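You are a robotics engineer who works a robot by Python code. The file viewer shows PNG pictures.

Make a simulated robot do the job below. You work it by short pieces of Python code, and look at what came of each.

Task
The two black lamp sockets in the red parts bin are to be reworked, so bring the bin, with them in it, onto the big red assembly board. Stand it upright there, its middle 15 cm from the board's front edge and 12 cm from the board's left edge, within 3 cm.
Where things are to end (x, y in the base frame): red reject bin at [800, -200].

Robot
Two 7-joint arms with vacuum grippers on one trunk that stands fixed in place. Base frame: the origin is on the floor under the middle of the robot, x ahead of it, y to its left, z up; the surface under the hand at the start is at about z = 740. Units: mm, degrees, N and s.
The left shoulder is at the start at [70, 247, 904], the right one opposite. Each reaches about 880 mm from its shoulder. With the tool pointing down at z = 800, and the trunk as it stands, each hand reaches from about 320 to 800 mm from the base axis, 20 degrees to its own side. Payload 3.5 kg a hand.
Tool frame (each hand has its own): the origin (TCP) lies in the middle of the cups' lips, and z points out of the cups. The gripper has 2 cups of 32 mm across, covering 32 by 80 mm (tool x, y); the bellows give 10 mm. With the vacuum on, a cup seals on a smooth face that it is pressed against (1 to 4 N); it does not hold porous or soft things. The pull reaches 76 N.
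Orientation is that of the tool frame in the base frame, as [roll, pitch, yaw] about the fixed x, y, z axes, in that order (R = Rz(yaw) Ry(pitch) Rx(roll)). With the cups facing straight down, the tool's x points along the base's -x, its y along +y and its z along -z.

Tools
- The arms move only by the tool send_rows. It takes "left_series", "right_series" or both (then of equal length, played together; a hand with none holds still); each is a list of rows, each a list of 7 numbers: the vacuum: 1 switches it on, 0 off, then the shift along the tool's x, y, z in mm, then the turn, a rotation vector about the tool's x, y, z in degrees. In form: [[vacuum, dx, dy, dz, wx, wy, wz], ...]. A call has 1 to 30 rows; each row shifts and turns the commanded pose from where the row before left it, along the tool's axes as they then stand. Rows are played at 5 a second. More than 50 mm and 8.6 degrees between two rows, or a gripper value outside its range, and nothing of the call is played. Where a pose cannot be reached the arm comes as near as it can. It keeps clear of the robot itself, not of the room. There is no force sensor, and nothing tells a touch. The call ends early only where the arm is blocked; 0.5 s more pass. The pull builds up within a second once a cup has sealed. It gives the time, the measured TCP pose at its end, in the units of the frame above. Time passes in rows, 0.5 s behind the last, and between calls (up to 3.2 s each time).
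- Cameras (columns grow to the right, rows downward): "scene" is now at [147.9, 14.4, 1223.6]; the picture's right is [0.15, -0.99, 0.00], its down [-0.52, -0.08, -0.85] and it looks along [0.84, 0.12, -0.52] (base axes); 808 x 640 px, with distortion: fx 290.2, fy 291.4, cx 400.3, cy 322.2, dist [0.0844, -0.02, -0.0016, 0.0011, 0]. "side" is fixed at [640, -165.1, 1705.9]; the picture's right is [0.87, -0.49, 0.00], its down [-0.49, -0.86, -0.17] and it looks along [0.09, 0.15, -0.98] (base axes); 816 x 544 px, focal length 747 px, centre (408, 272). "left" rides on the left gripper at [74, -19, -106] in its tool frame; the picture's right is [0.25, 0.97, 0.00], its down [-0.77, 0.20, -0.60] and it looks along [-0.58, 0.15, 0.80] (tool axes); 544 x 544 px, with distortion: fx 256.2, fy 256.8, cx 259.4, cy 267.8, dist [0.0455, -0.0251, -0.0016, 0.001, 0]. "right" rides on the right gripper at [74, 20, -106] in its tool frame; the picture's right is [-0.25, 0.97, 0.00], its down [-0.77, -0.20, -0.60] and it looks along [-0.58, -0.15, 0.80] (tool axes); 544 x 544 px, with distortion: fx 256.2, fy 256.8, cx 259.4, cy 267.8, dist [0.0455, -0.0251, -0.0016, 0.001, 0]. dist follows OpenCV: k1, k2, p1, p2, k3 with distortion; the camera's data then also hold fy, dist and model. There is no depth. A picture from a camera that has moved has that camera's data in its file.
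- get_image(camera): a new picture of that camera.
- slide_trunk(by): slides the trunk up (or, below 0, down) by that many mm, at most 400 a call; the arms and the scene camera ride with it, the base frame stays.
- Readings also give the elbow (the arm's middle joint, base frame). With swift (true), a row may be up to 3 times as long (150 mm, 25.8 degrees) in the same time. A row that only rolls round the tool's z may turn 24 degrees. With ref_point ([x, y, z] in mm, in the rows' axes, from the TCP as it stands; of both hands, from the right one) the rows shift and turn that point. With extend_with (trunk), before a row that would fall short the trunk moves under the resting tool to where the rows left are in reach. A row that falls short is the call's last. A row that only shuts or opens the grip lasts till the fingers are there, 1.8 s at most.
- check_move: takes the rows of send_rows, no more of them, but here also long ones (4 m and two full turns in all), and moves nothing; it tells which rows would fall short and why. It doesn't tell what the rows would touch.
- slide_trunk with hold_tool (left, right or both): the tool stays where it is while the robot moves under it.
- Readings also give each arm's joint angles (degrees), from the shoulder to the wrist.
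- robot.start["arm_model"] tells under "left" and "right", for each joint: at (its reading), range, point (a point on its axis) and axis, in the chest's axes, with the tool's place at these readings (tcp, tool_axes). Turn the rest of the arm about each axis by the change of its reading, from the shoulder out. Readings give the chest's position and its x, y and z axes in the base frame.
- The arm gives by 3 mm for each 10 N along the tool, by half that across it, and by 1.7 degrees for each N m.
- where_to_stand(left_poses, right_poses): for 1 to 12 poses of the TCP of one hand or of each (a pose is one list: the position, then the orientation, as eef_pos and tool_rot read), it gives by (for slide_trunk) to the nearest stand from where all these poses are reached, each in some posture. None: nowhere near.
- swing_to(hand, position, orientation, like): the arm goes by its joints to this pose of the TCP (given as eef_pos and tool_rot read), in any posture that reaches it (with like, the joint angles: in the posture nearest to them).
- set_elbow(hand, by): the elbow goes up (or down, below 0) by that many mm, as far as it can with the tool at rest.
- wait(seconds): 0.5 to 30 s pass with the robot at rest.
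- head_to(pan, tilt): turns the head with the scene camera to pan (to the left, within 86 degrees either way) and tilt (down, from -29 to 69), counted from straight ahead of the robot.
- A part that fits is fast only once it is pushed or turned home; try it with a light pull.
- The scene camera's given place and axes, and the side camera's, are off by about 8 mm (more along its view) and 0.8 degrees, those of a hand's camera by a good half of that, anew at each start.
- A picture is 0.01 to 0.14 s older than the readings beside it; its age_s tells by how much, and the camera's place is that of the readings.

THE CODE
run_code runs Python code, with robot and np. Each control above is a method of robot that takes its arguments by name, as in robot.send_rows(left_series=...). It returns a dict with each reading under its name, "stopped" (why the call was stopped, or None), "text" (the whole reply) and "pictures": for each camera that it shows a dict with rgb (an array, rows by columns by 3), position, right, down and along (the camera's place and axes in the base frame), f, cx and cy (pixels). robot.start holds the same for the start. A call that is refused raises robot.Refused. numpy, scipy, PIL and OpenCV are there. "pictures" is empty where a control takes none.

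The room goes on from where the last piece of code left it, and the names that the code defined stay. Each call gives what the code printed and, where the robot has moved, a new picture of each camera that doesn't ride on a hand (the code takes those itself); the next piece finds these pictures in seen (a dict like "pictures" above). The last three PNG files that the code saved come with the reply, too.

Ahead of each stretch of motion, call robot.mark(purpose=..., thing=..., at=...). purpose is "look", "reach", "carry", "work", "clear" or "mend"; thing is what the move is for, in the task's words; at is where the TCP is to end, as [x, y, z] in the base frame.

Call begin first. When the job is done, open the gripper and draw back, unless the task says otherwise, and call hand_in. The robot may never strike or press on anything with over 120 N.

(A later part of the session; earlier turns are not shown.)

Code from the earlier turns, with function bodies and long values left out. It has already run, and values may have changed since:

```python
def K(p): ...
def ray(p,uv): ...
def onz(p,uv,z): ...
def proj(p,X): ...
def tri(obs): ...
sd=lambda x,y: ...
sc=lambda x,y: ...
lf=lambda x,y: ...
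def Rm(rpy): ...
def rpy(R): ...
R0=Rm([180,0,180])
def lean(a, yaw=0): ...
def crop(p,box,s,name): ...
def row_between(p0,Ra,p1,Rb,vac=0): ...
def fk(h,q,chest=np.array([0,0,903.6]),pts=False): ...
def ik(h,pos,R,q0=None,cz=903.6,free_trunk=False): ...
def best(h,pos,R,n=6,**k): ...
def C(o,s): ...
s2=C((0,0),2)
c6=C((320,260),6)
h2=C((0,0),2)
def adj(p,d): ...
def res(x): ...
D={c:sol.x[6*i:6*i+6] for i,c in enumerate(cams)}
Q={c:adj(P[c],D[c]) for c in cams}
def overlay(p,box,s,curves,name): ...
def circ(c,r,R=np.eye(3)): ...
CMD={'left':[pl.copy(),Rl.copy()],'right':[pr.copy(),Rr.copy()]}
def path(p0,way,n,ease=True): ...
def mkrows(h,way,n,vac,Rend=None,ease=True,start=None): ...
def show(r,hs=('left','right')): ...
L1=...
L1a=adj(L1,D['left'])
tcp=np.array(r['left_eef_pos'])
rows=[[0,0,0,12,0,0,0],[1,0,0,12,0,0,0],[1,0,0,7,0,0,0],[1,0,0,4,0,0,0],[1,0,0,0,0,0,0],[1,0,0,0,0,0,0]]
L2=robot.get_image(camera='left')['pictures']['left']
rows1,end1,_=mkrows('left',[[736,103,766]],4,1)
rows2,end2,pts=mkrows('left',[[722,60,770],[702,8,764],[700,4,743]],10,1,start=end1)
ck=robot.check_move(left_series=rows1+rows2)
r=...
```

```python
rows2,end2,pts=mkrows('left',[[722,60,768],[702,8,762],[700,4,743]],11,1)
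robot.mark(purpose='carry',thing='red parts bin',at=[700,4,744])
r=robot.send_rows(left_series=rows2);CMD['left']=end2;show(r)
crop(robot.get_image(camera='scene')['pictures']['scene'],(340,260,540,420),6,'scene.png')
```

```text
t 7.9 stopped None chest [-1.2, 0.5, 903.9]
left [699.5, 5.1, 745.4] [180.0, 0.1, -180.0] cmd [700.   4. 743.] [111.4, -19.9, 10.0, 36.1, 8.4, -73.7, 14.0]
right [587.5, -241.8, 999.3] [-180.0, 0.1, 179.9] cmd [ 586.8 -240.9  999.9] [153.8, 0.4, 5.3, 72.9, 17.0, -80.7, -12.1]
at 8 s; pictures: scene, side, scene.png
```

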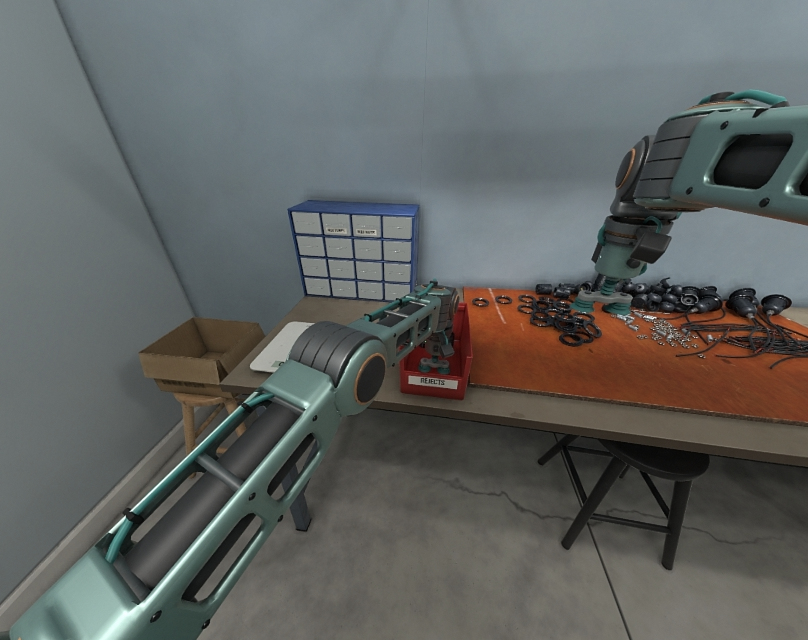

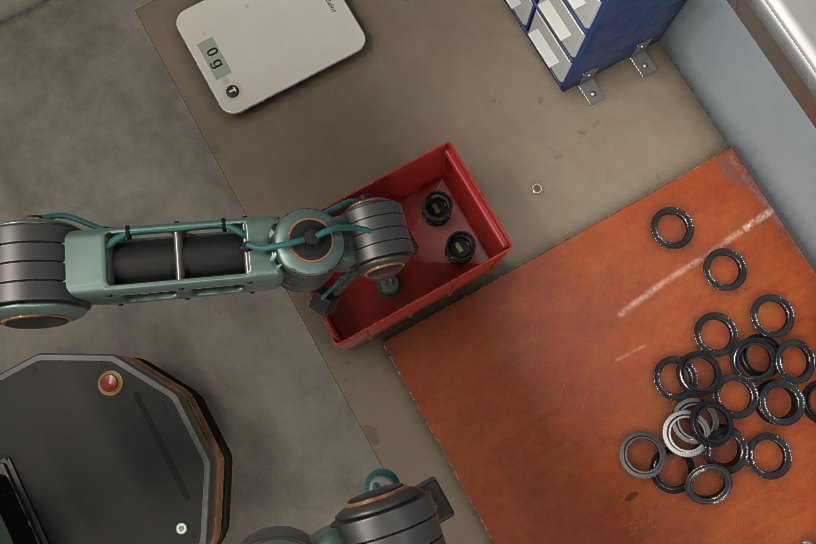

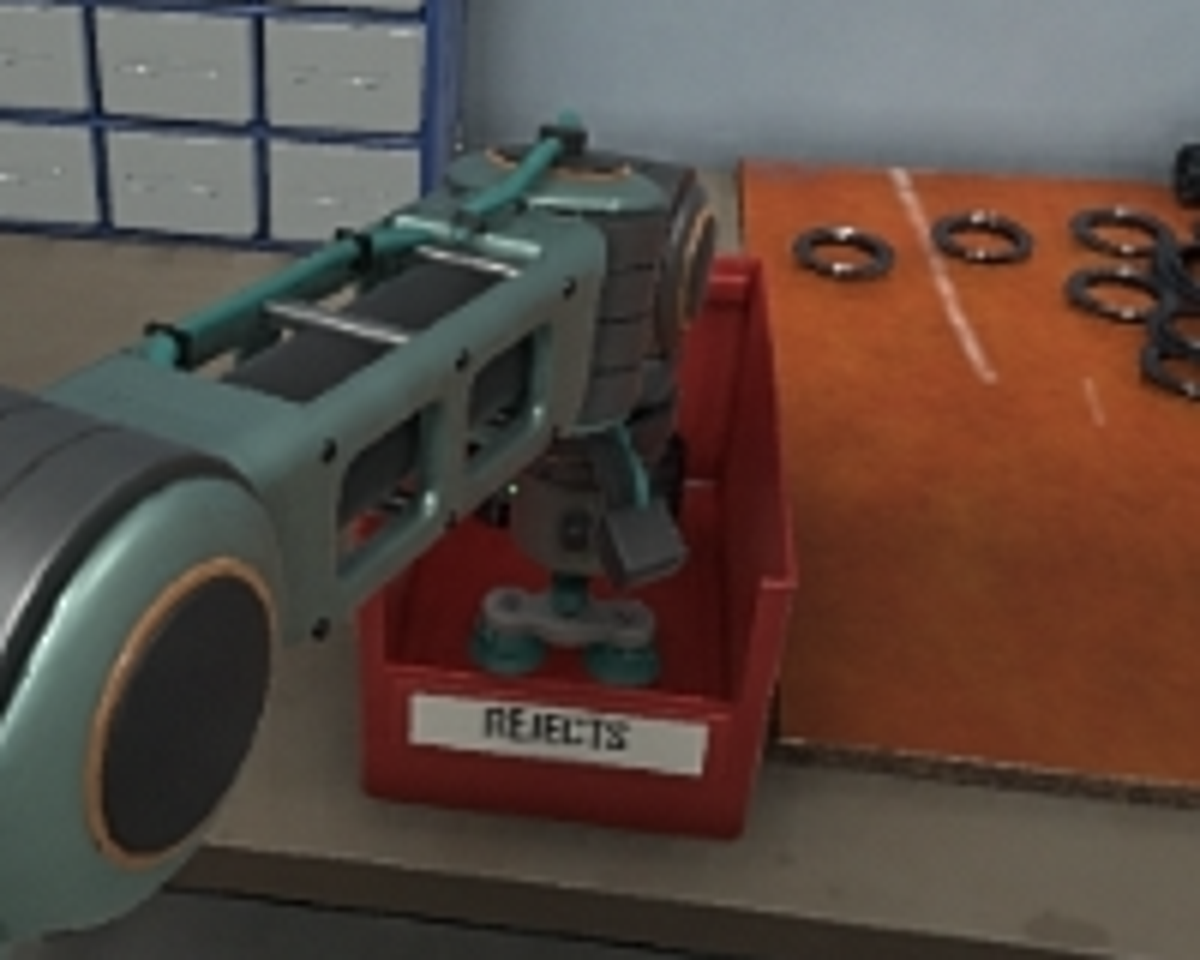

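```python
rows,end,pts=mkrows('left',[[694,5,800],[668,10,885],[625,90,940],[580,200,965]],12,0)
rows=[[0,0,0,0,0,0,0]]*2+rows
print(pts.round(0),max(np.linalg.norm(x[1:4]) for x in rows))
ck=robot.check_move(left_series=rows);print(ck['text'])
if 'every row' in ck['text']:
    robot.mark(purpose='clear',thing='red parts bin',at=[580,200,965])
    r=robot.send_rows(left_series=rows);CMD['left']=end;show(r)
    S2=robot.get_image(camera='side')['pictures']['side'];C2=robot.get_image(camera='scene')['pictures']['scene']
    crop(S2,(250,110,550,370),4,'side.png');crop(C2,(340,260,540,420),6,'scene.png')
```

```text
[[700.   4. 750.]
 [698.   4. 770.]
 [694.   5. 801.]
 [684.   7. 843.]
 [669.  10. 884.]
 [650.  34. 914.]
 [634.  70. 932.]
 [617. 108. 946.]
 [601. 146. 957.]
 [589. 174. 963.]
 [583. 193. 965.]
 [580. 200. 965.]] 43.73160413248066
every row is in reach
t 11.4 stopped None chest [-1.0, 0.6, 903.7]
left [579.7, 201.7, 963.6] [180.0, 0.1, -180.0] cmd [580. 200. 965.] [154.6, -1.6, 6.4, 80.1, 4.8, -74.3, 1.9]
right [587.8, -241.8, 999.2] [-180.0, 0.1, 179.9] cmd [ 586.8 -240.9  999.9] [153.8, 0.4, 5.3, 72.9, 17.0, -80.7, -12.1]
at 11 s; pictures: scene, side, side.png, scene.png
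```

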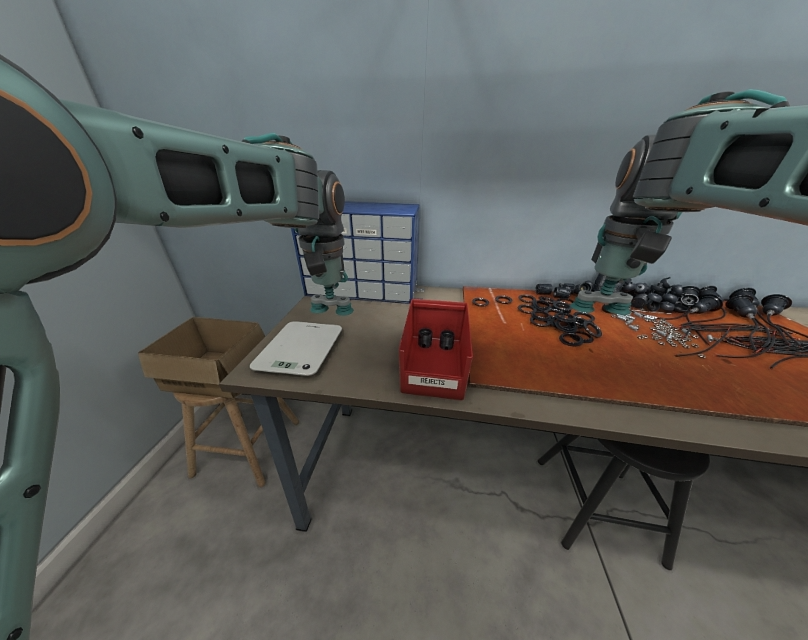

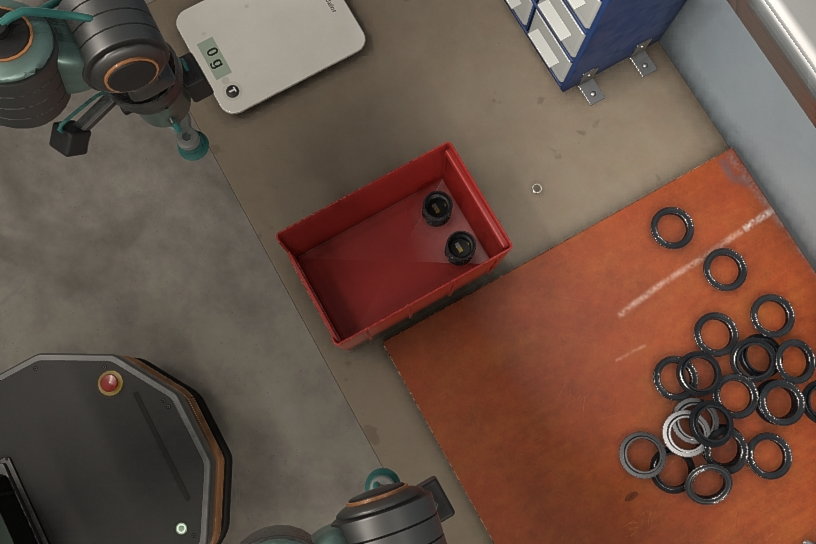

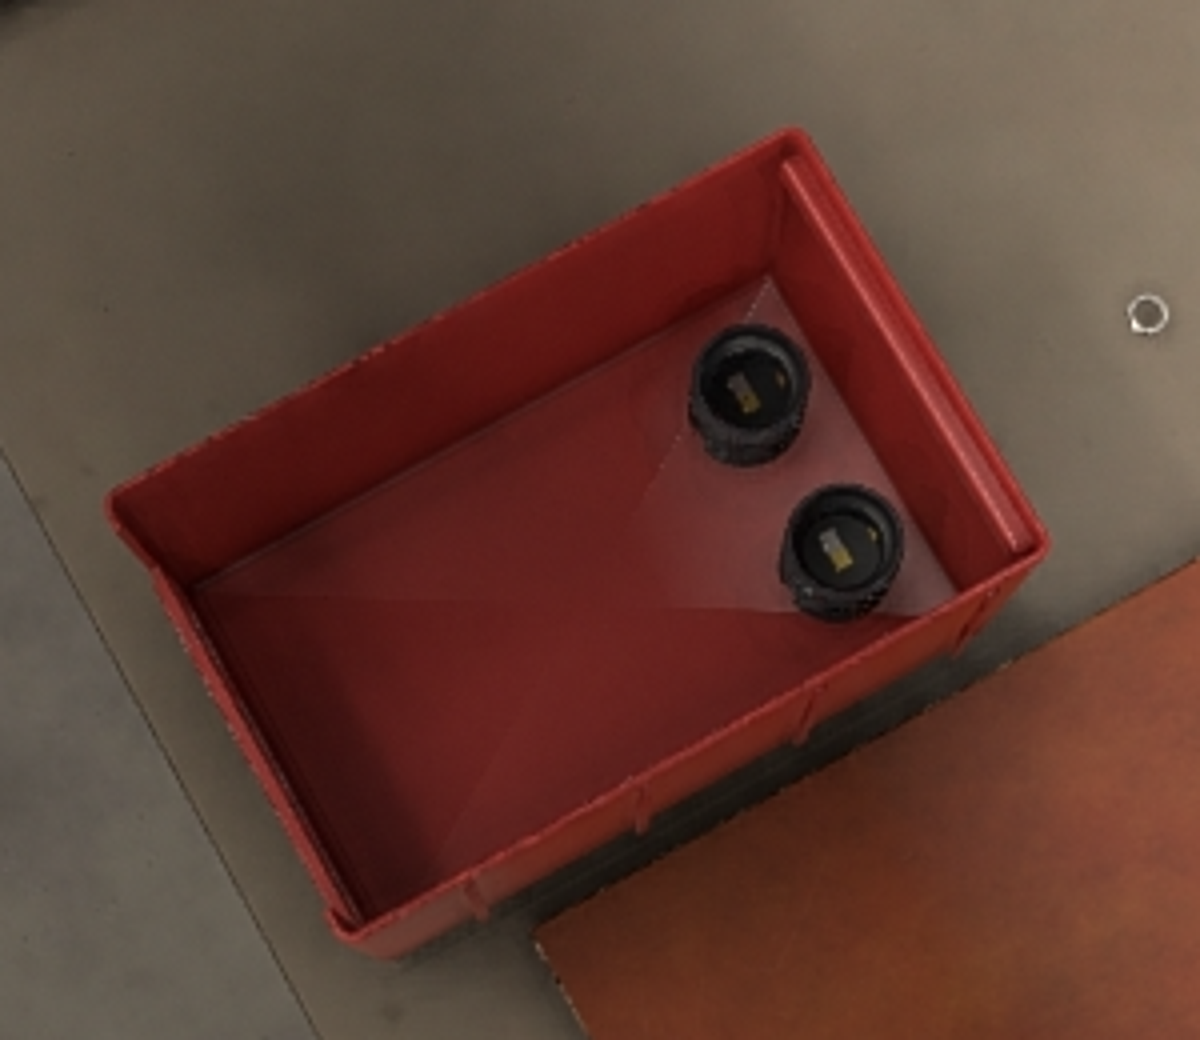

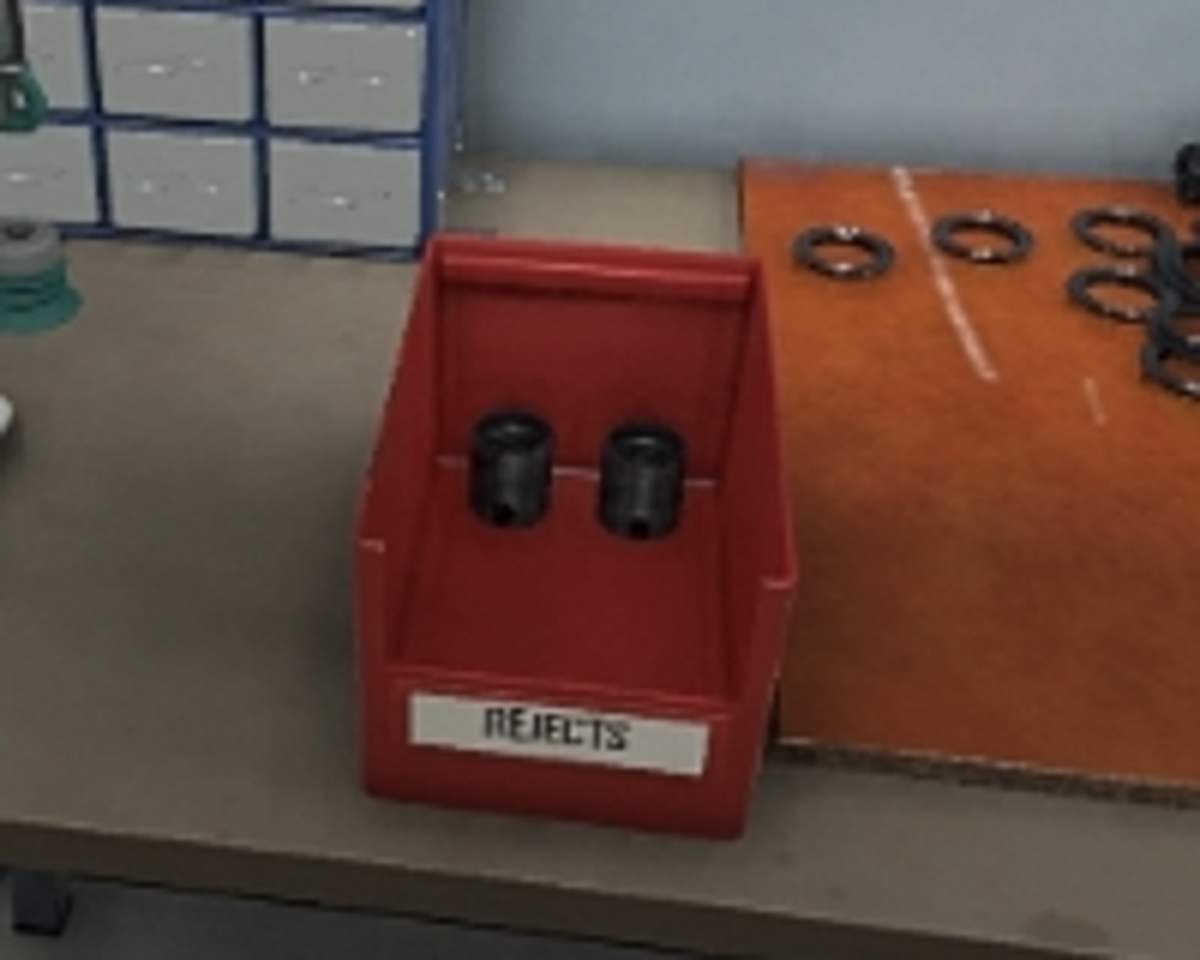

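```python
t4=C((250,110),4);Qs=Q['side']
cs=np.array([onz(Qs,t4(*u),867) for u in [(105,500),(345,945),(795,124),(1053,545)]]);print(cs.round(1));bc=cs.mean(0);print('middle',bc.round(1))
gx,gy=674,0
rowsA,endA,pts=mkrows('right',[[625,-110,945],[655,-15,890],[670,-1,820],[gx,gy,760]],14,0,R0)
print(pts.round(0),max(np.linalg.norm(x[1:4]) for x in rowsA))
rowsA[-1][0]=1
rowsA=rowsA+[[1,0,0,8,0,0,0],[1,0,0,7,0,0,0],[1,0,0,4,0,0,0],[1,0,0,0,0,0,0],[1,0,0,0,0,0,0]]
endA[0]=endA[0]+[0,0,-19]
off=np.array([gx,gy])-bc[:2];goal=np.array([801,-200])+off;print('goal tcp',goal)
ck=robot.check_move(right_series=rowsA+[row_between(endA[0],R0,[gx,gy,780],R0,1),row_between([gx,gy,780],R0,[*goal,778],R0,1),[1,0,0,24,0,0,0]]);print(ck['text'])
if 'every row' in ck['text'] and abs(bc[0]-722)<8 and abs(bc[1]-5)<8:
    robot.mark(purpose='reach',thing='red parts bin',at=[gx,gy,744])
    r=robot.send_rows(right_series=rowsA);CMD['right']=endA;show(r)
    R1=robot.get_image(camera='right')['pictures']['right'];crop(R1,(0,0,544,544),2,'right.png')
    crop(robot.get_image(camera='scene')['pictures']['scene'],(340,260,540,420),6,'scene.png')
```

```text
[[606.1  77.9 867. ]
 [605.3 -68.9 867. ]
 [836.6  78.8 867. ]
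 [837.7 -67.9 867. ]]
middle [721.4   5.  867. ]
[[ 588. -236.  998.]
 [ 592. -221.  993.]
 [ 599. -199.  985.]
 [ 607. -169.  972.]
 [ 618. -134.  957.]
 [ 628. -100.  940.]
 [ 638.  -65.  925.]
 [ 648.  -31.  908.]
 [ 659.  -10.  877.]
 [ 667.   -3.  839.]
 [ 671.   -1.  806.]
 [ 673.   -0.  781.]
 [ 674.   -0.  766.]
 [ 674.    0.  760.]] 39.48062562827494
goal tcp [ 753.60080798 -204.97584358]
every row is in reach
t 15.2 stopped None chest [-1.0, 0.4, 903.9]
left [578.9, 201.7, 965.2] [180.0, 0.1, -180.0] cmd [580. 200. 965.] [154.5, -1.7, 6.4, 79.9, 4.8, -74.5, 1.8]
right [674.3, -0.2, 745.4] [-180.0, 0.1, 179.9] cmd [674.   0. 741.] [117.4, -19.0, 17.9, 48.1, 19.3, -66.8, 7.0]
at 15 s; pictures: scene, side, right.png, scene.png
```

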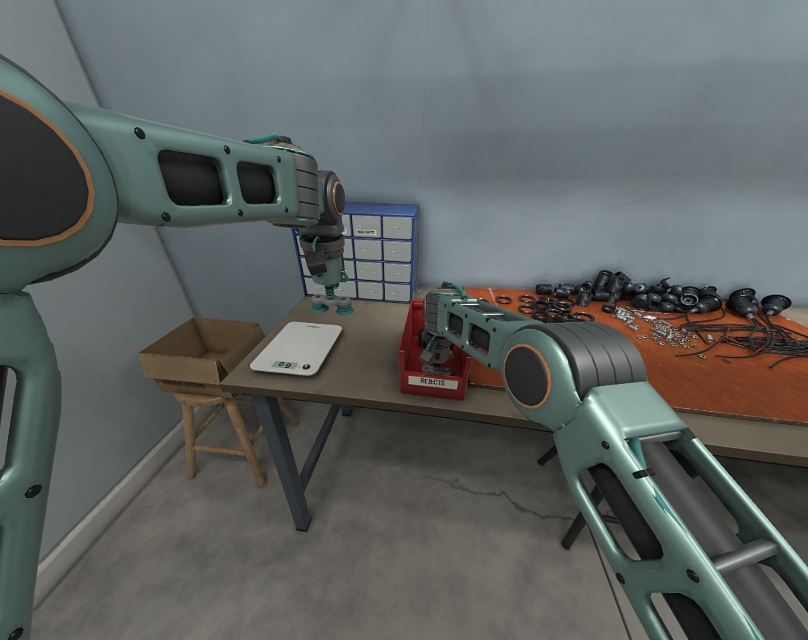

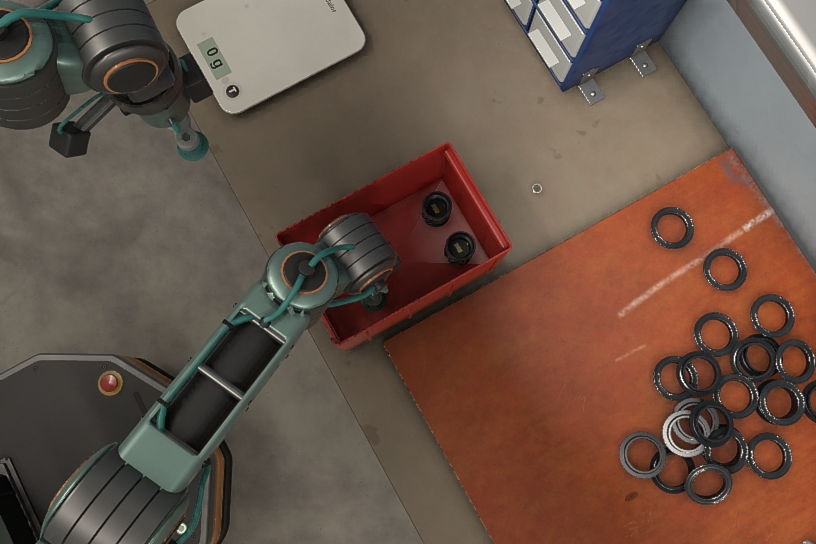

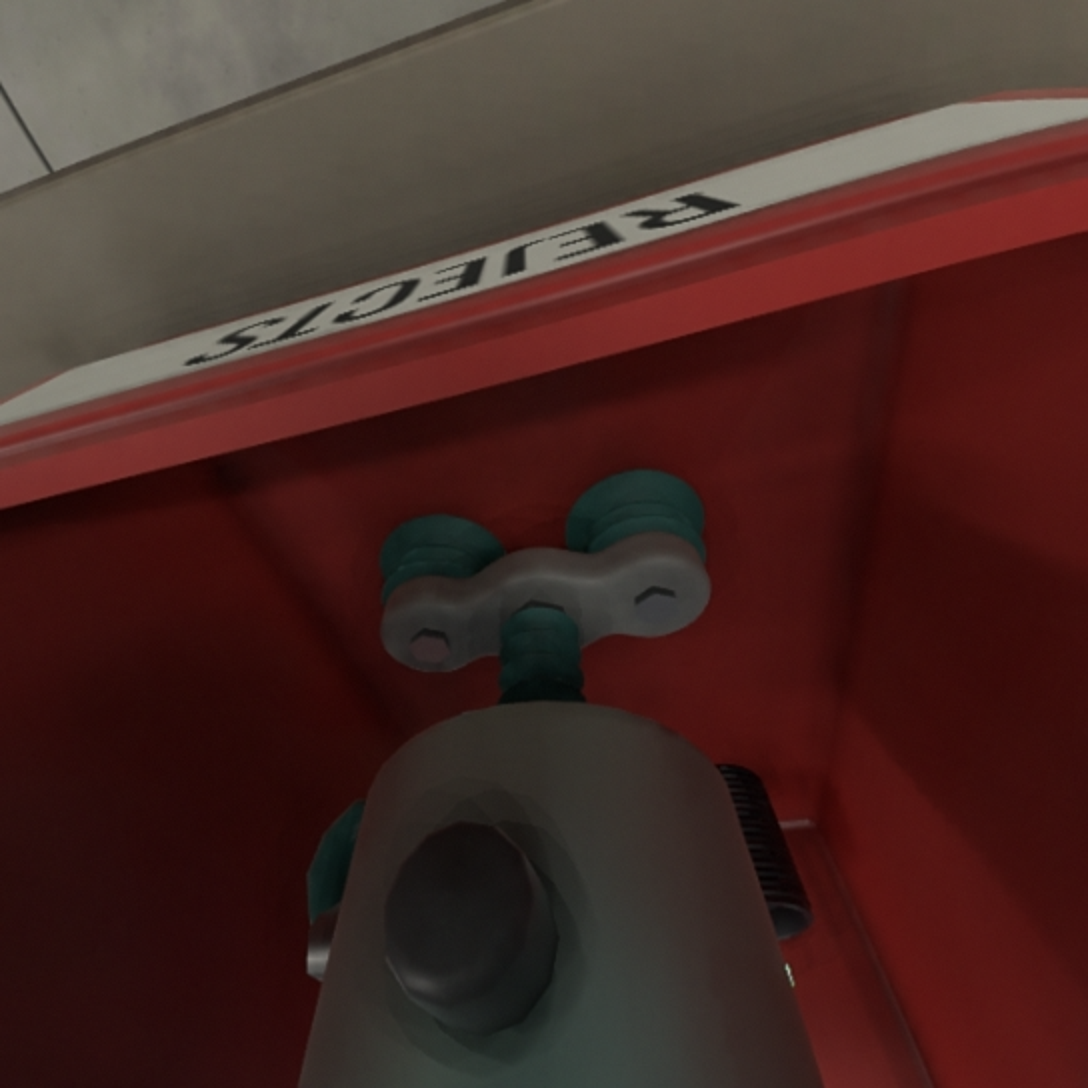

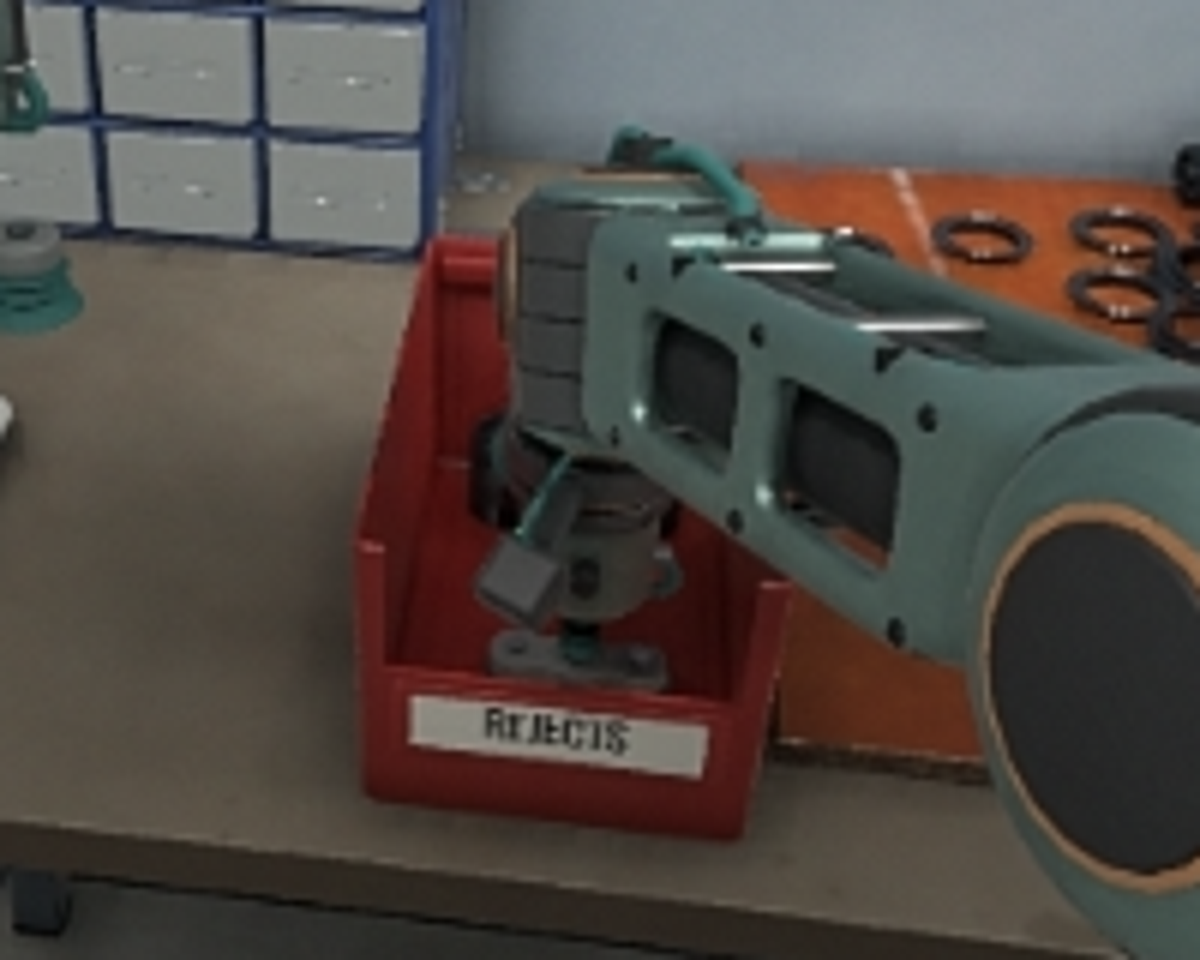

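```python
for u in [(1285,910),(1350,755),(1432,667),(1370,867),(1345,455),(1350,940)]: print('ring',onz(Qs,s2(*u),760).round(0))
rows,end,pts=mkrows('right',[[gx+1,gy-1,780]],5,1)
robot.mark(purpose='carry',thing='red parts bin',at=[754,-205,757])
r=robot.send_rows(right_series=rows);CMD['right']=end;show(r)
R2=robot.get_image(camera='right')['pictures']['right'];crop(R2,(0,0,544,544),2,'right.png')
crop(robot.get_image(camera='scene')['pictures']['scene'],(340,260,540,420),6,'scene.png')
def rect(c,z,hx=116,hy=73): return np.array([[c[0]+a*hx,c[1]+b*hy,z] for a,b in [(1,1),(1,-1),(-1,-1),(-1,1),(1,1)]])
overlay(adj(robot.get_image(camera='side')['pictures']['side'],D['side']),(250,100,816,544),2,[(rect([801,-200],754),'yellow')],'side.png')
```

```text
ring [ 867. -360.  760.]
ring [ 954. -300.  760.]
ring [1029. -280.  760.]
ring [ 927. -364.  760.]
ring [1057. -136.  760.]
ring [ 892. -395.  760.]
t 16.7 stopped None chest [0.7, 0.6, 904.3]
left [580.9, 201.7, 962.2] [180.0, 0.0, -180.0] cmd [580. 200. 965.] [154.5, -1.7, 6.4, 79.9, 4.8, -74.5, 1.8]
right [673.2, -0.5, 780.4] [-180.0, 0.0, 179.9] cmd [675.  -1. 780.] [120.3, -18.9, 17.9, 47.2, 19.1, -70.5, 6.9]
at 17 s; pictures: scene, side, right.png, scene.png, side.png
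```

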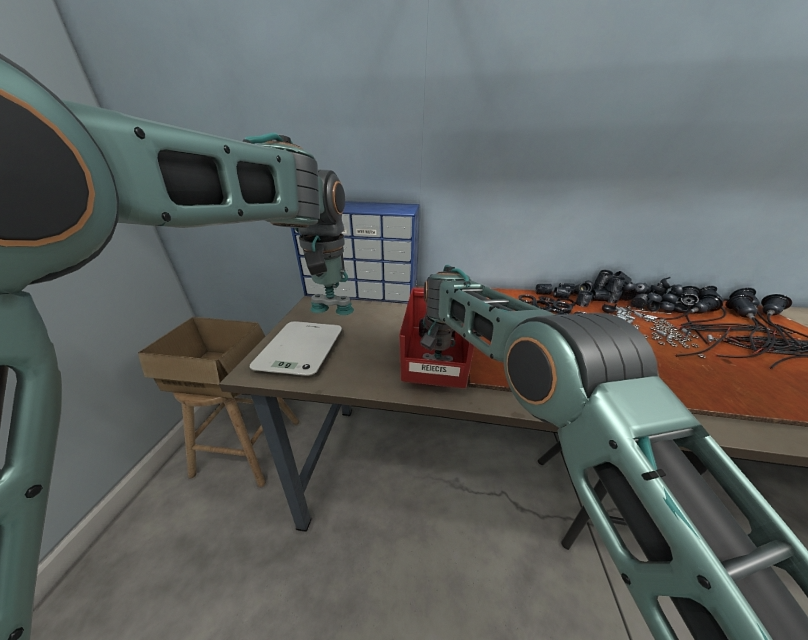

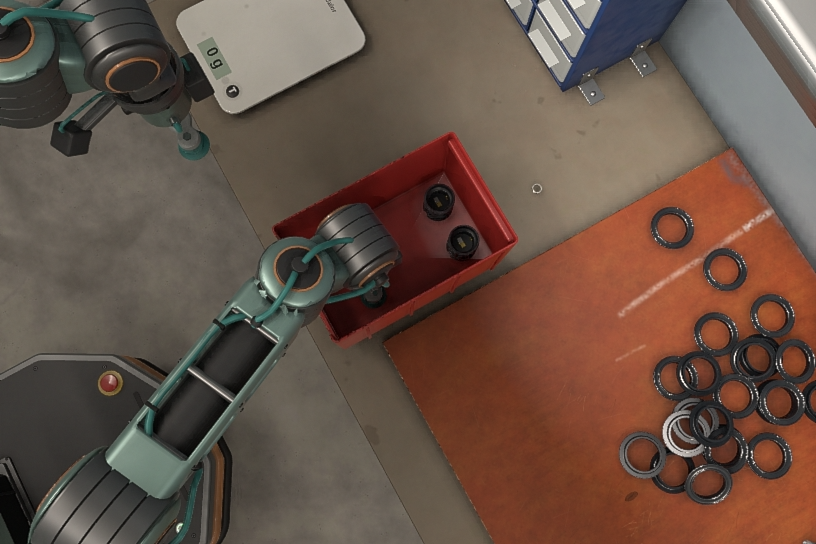

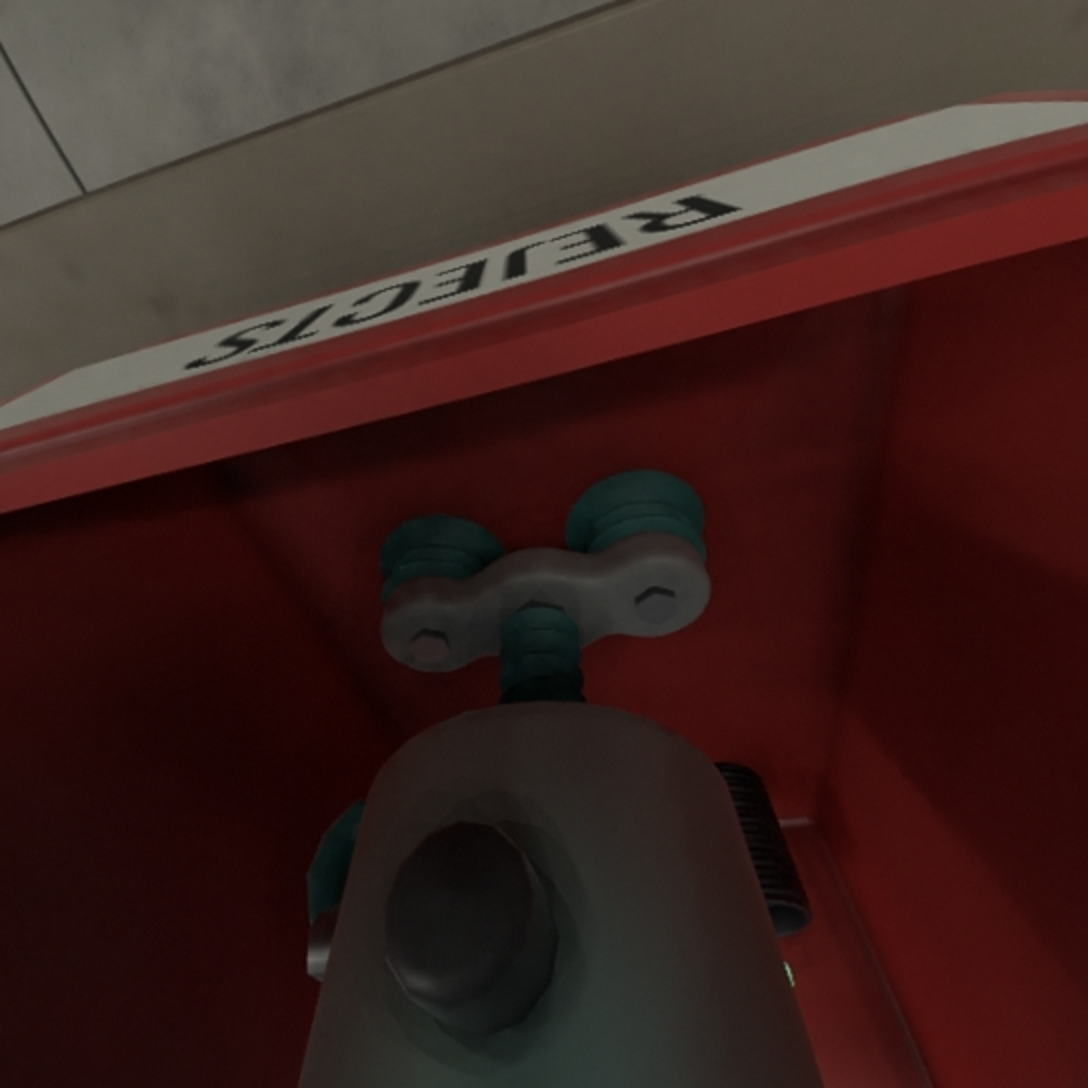

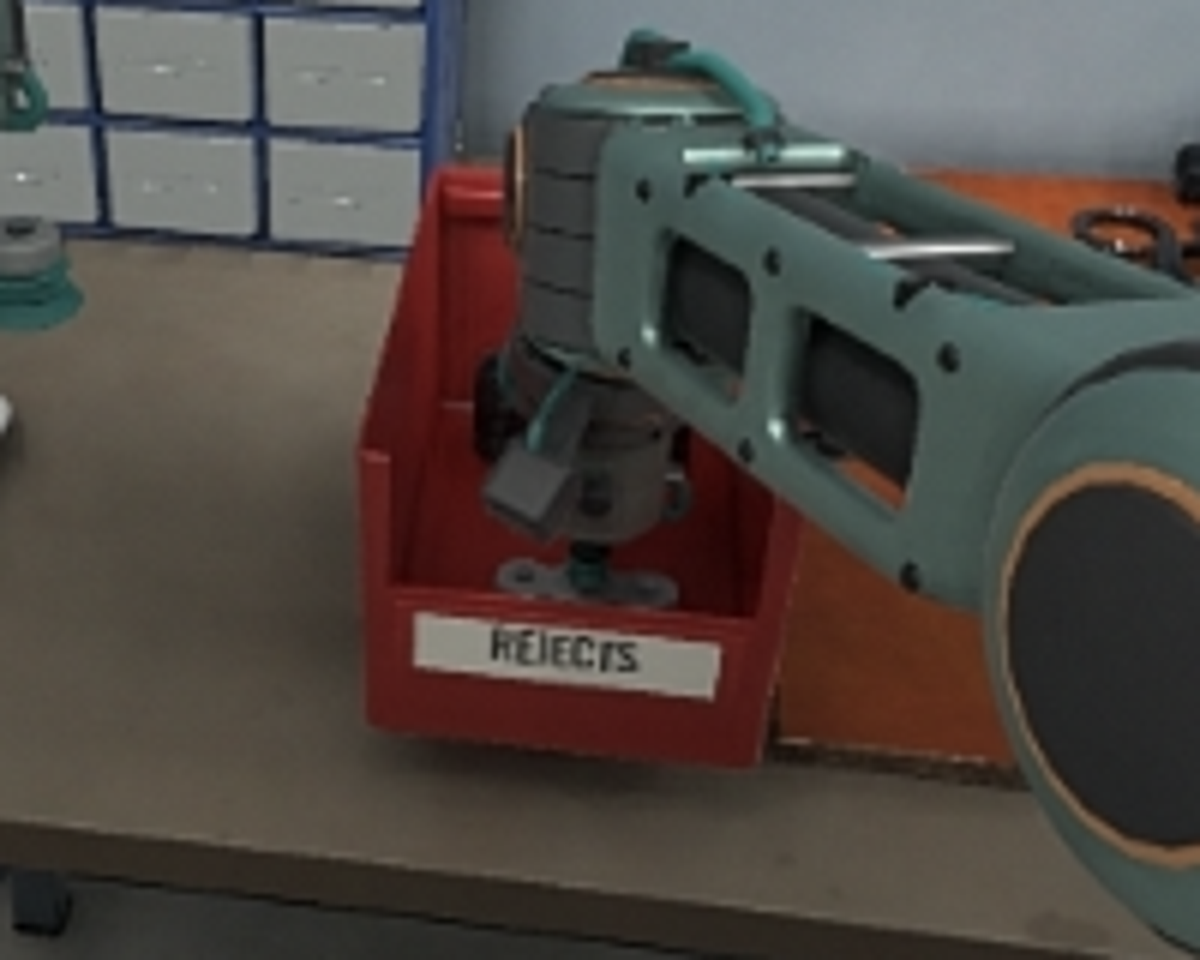

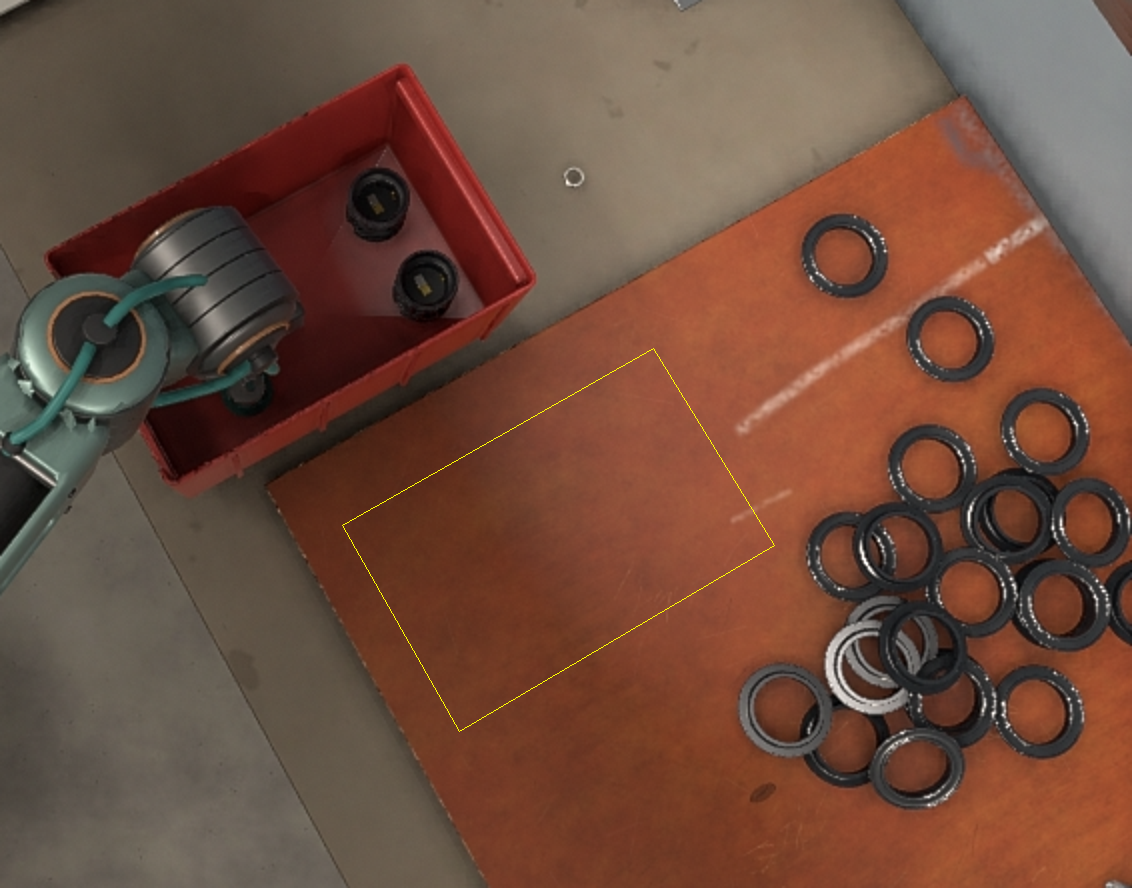

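```python
rows,end,pts=mkrows('right',[[715,-105,782],[752,-200,776],[755,-205,760]],14,1)
rows+=[[1,0,0,3.5,0,0,0],[1,0,0,2,0,0,0]];end[0]=end[0]+[0,0,-5.5]
print(pts.round(0))
ck=robot.check_move(right_series=rows);print(ck['text'])
if 'every row' in ck['text']:
    robot.mark(purpose='carry',thing='red parts bin',at=[755,-205,756])
    r=robot.send_rows(right_series=rows);CMD['right']=end;show(r)
    crop(robot.get_image(camera='right')['pictures']['right'],(0,0,544,544),2,'right.png')
    crop(robot.get_image(camera='scene')['pictures']['scene'],(430,260,630,420),6,'scene.png')
    overlay(adj(robot.get_image(camera='side')['pictures']['side'],D['side']),(350,200,750,544),3,[(rect([801,-200],879),'yellow')],'side.png')
```

```text
[[ 676.   -4.  780.]
 [ 679.  -13.  781.]
 [ 685.  -26.  781.]
 [ 692.  -44.  782.]
 [ 700.  -66.  782.]
 [ 708.  -87.  782.]
 [ 716. -109.  782.]
 [ 725. -130.  782.]
 [ 733. -152.  781.]
 [ 741. -174.  780.]
 [ 748. -192.  778.]
 [ 753. -202.  772.]
 [ 755. -204.  763.]
 [ 755. -205.  760.]]
every row is in reach
t 20.4 stopped None chest [-0.9, 0.1, 903.2]
left [580.0, 201.5, 964.7] [180.0, 0.1, -180.0] cmd [580. 200. 965.] [154.5, -1.7, 6.4, 79.9, 4.8, -74.5, 1.8]
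right [753.7, -205.2, 756.1] [179.9, 0.4, 180.0] cmd [ 755.  -205.   754.5] [106.2, -3.9, 2.7, 26.2, 8.4, -79.6, -3.8]
at 20 s; pictures: scene, side, right.png, scene.png, side.png
```

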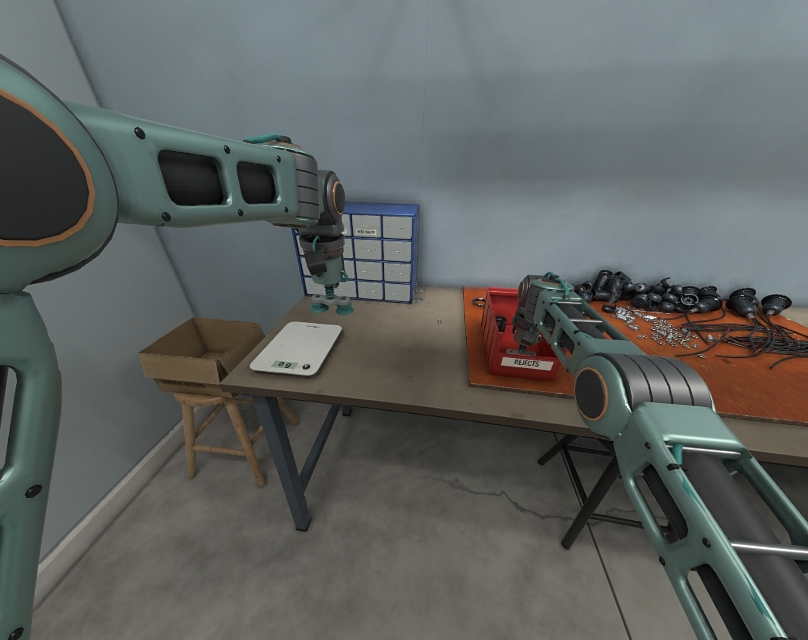

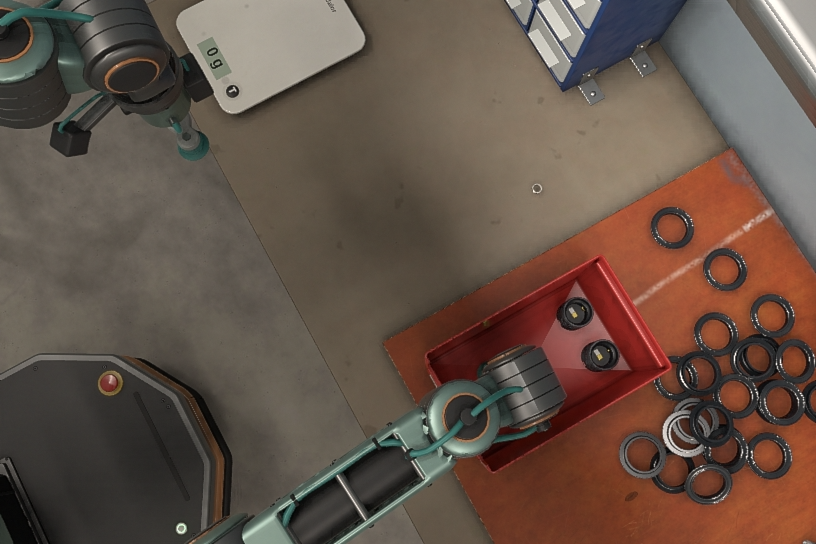

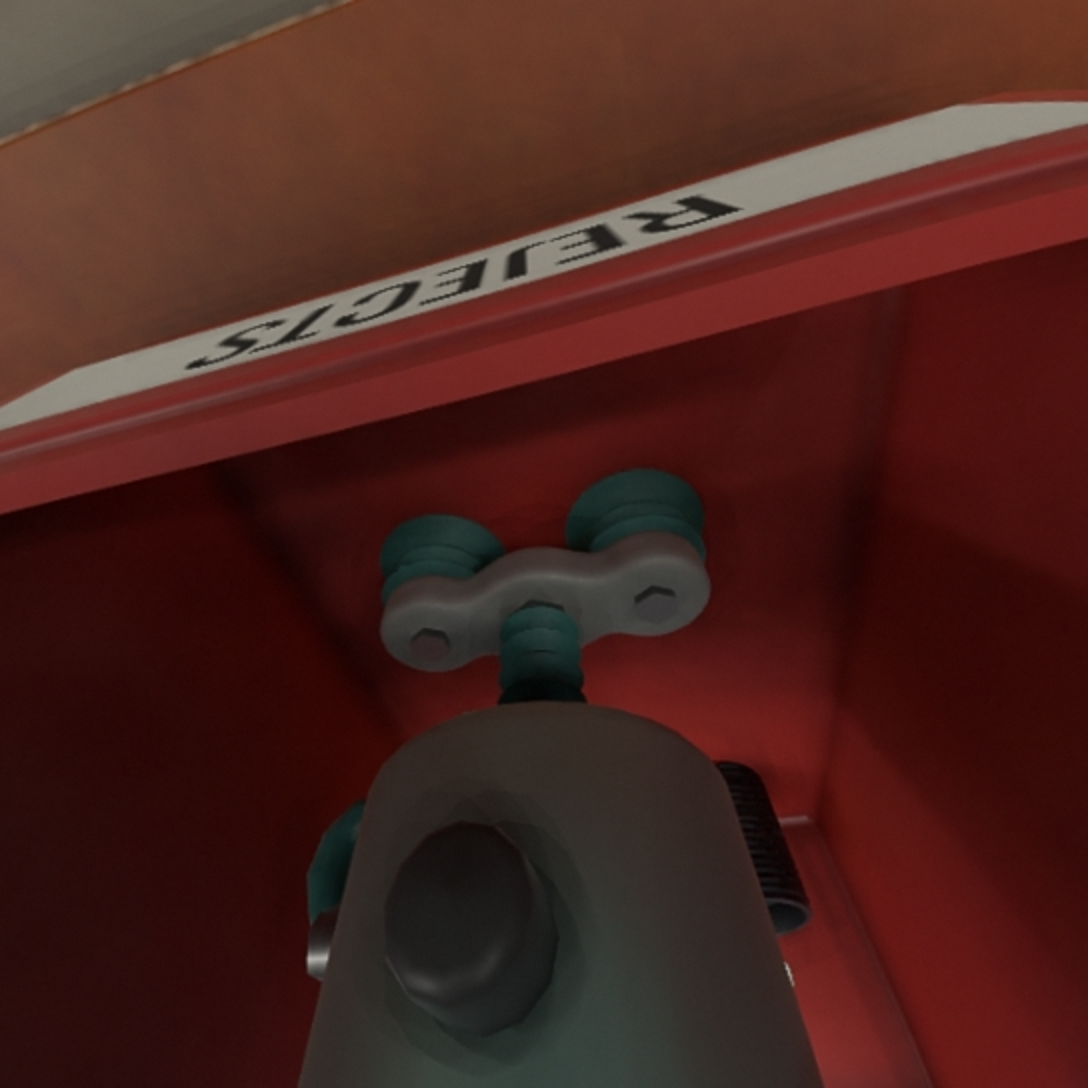

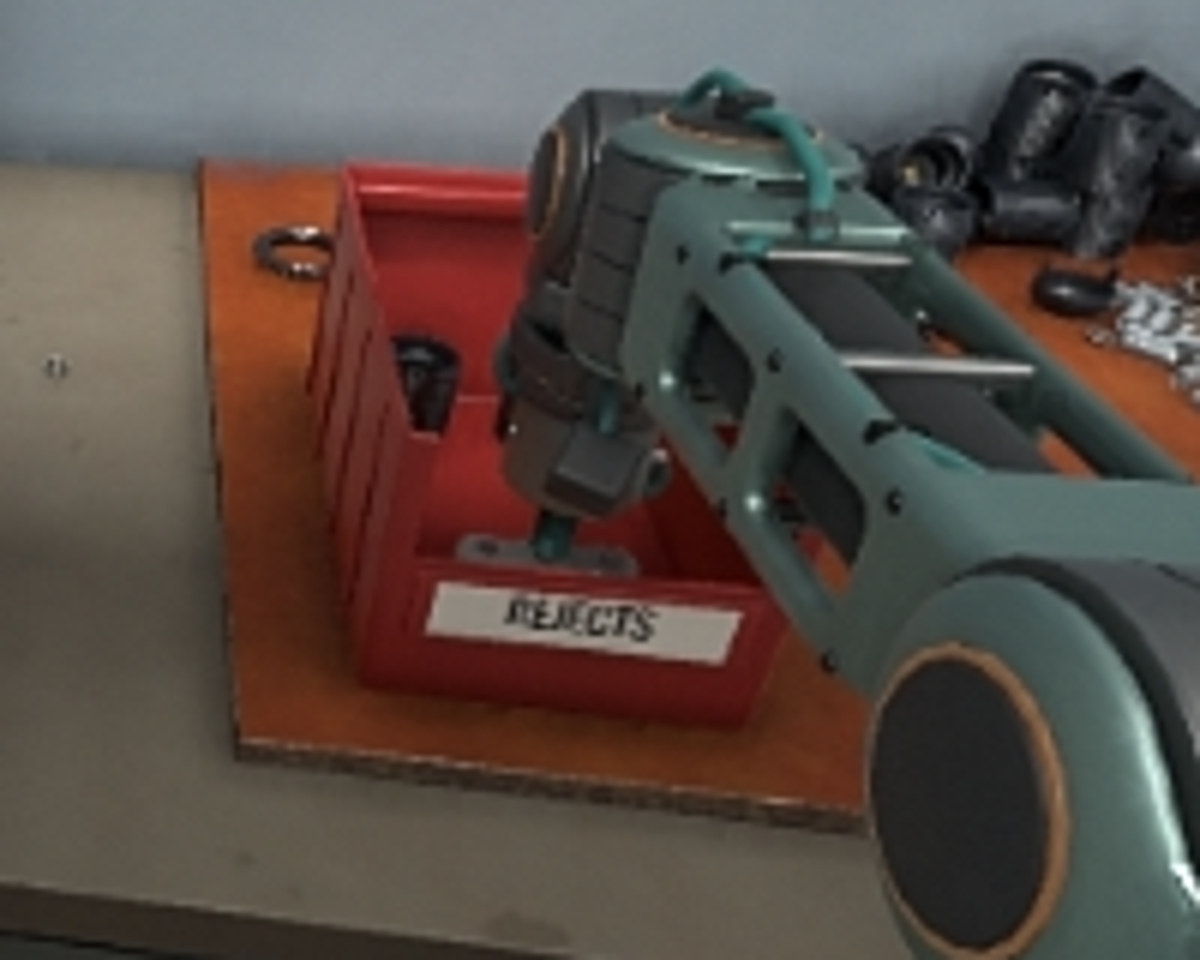

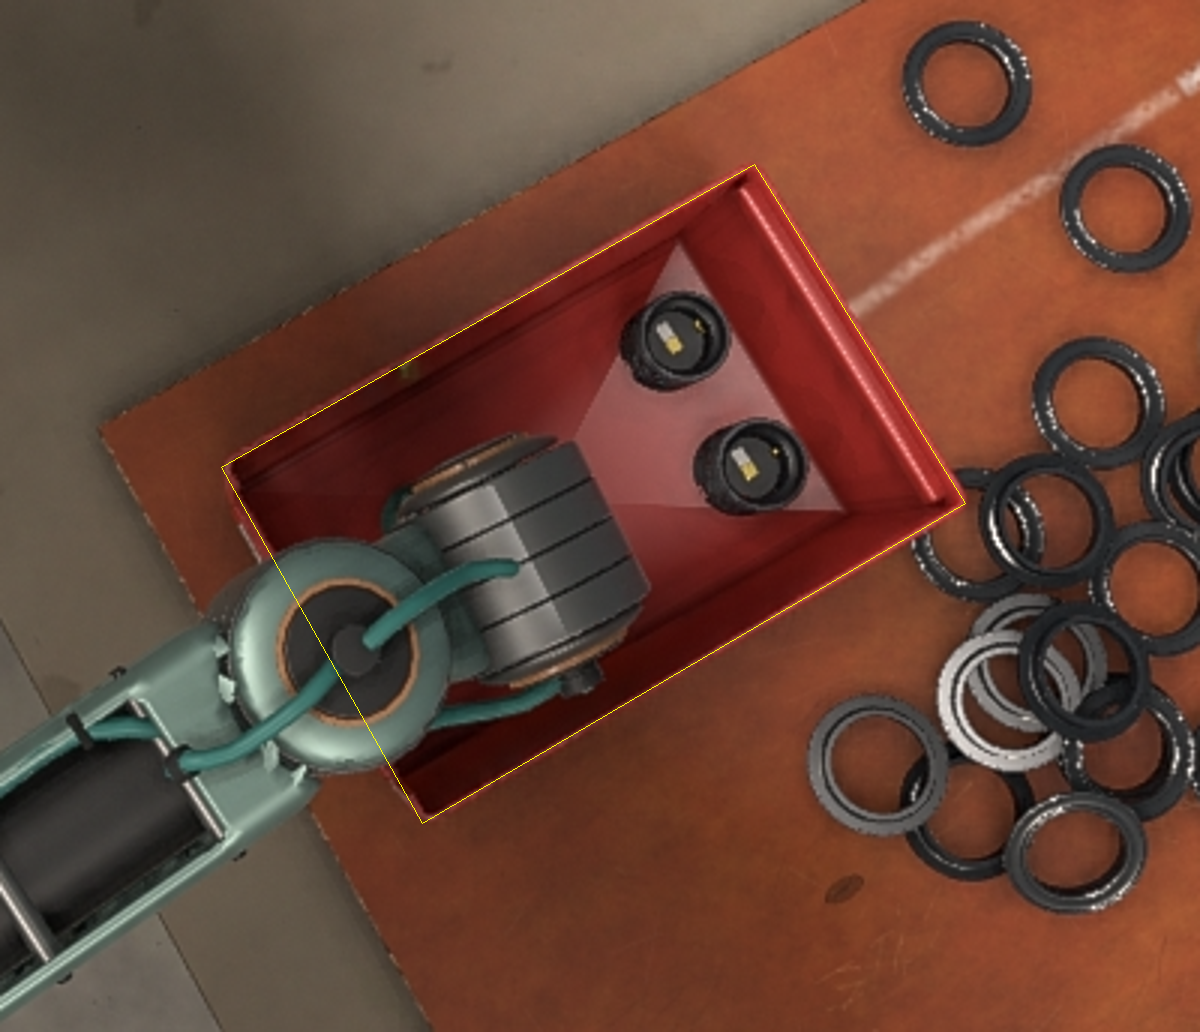

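```python
rows,end,pts=mkrows('right',[[747,-203,800],[728,-201,855],[690,-203,910],[600,-230,975]],11,0)
rows=[[0,0,0,0,0,0,0]]*2+rows
print(pts.round(0),max(np.linalg.norm(x[1:4]) for x in rows))
ck=robot.check_move(right_series=rows);print(ck['text'])
if 'every row' in ck['text']:
    robot.mark(purpose='clear',thing='red parts bin',at=[600,-230,975])
    r=robot.send_rows(right_series=rows);CMD['right']=end;show(r)
    S3=adj(robot.get_image(camera='side')['pictures']['side'],D['side'])
    overlay(S3,(350,200,750,544),3,[(rect([800,-200],879),'yellow')],'side.png')
    crop(robot.get_image(camera='scene')['pictures']['scene'],(430,260,630,420),6,'scene.png')
    crop(robot.get_image(camera='right')['pictures']['right'],(0,0,544,544),2,'right.png')
```

```text
[[ 754. -205.  761.]
 [ 751. -204.  779.]
 [ 745. -203.  806.]
 [ 734. -201.  841.]
 [ 718. -201.  873.]
 [ 697. -203.  903.]
 [ 671. -206.  928.]
 [ 644. -214.  950.]
 [ 621. -222.  965.]
 [ 606. -228.  972.]
 [ 600. -230.  975.]] 36.286534692637716
every row is in reach
t 23.7 stopped None chest [-0.4, -0.1, 903.1]
left [580.5, 201.4, 964.4] [180.0, 0.0, -180.0] cmd [580. 200. 965.] [154.5, -1.7, 6.4, 79.9, 4.8, -74.5, 1.8]
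right [601.4, -230.2, 975.8] [179.9, -0.1, 180.0] cmd [ 600. -230.  975.] [151.0, -0.2, 5.0, 72.5, 11.6, -78.5, -6.8]
at 24 s; pictures: scene, side, side.png, scene.png, right.png
```

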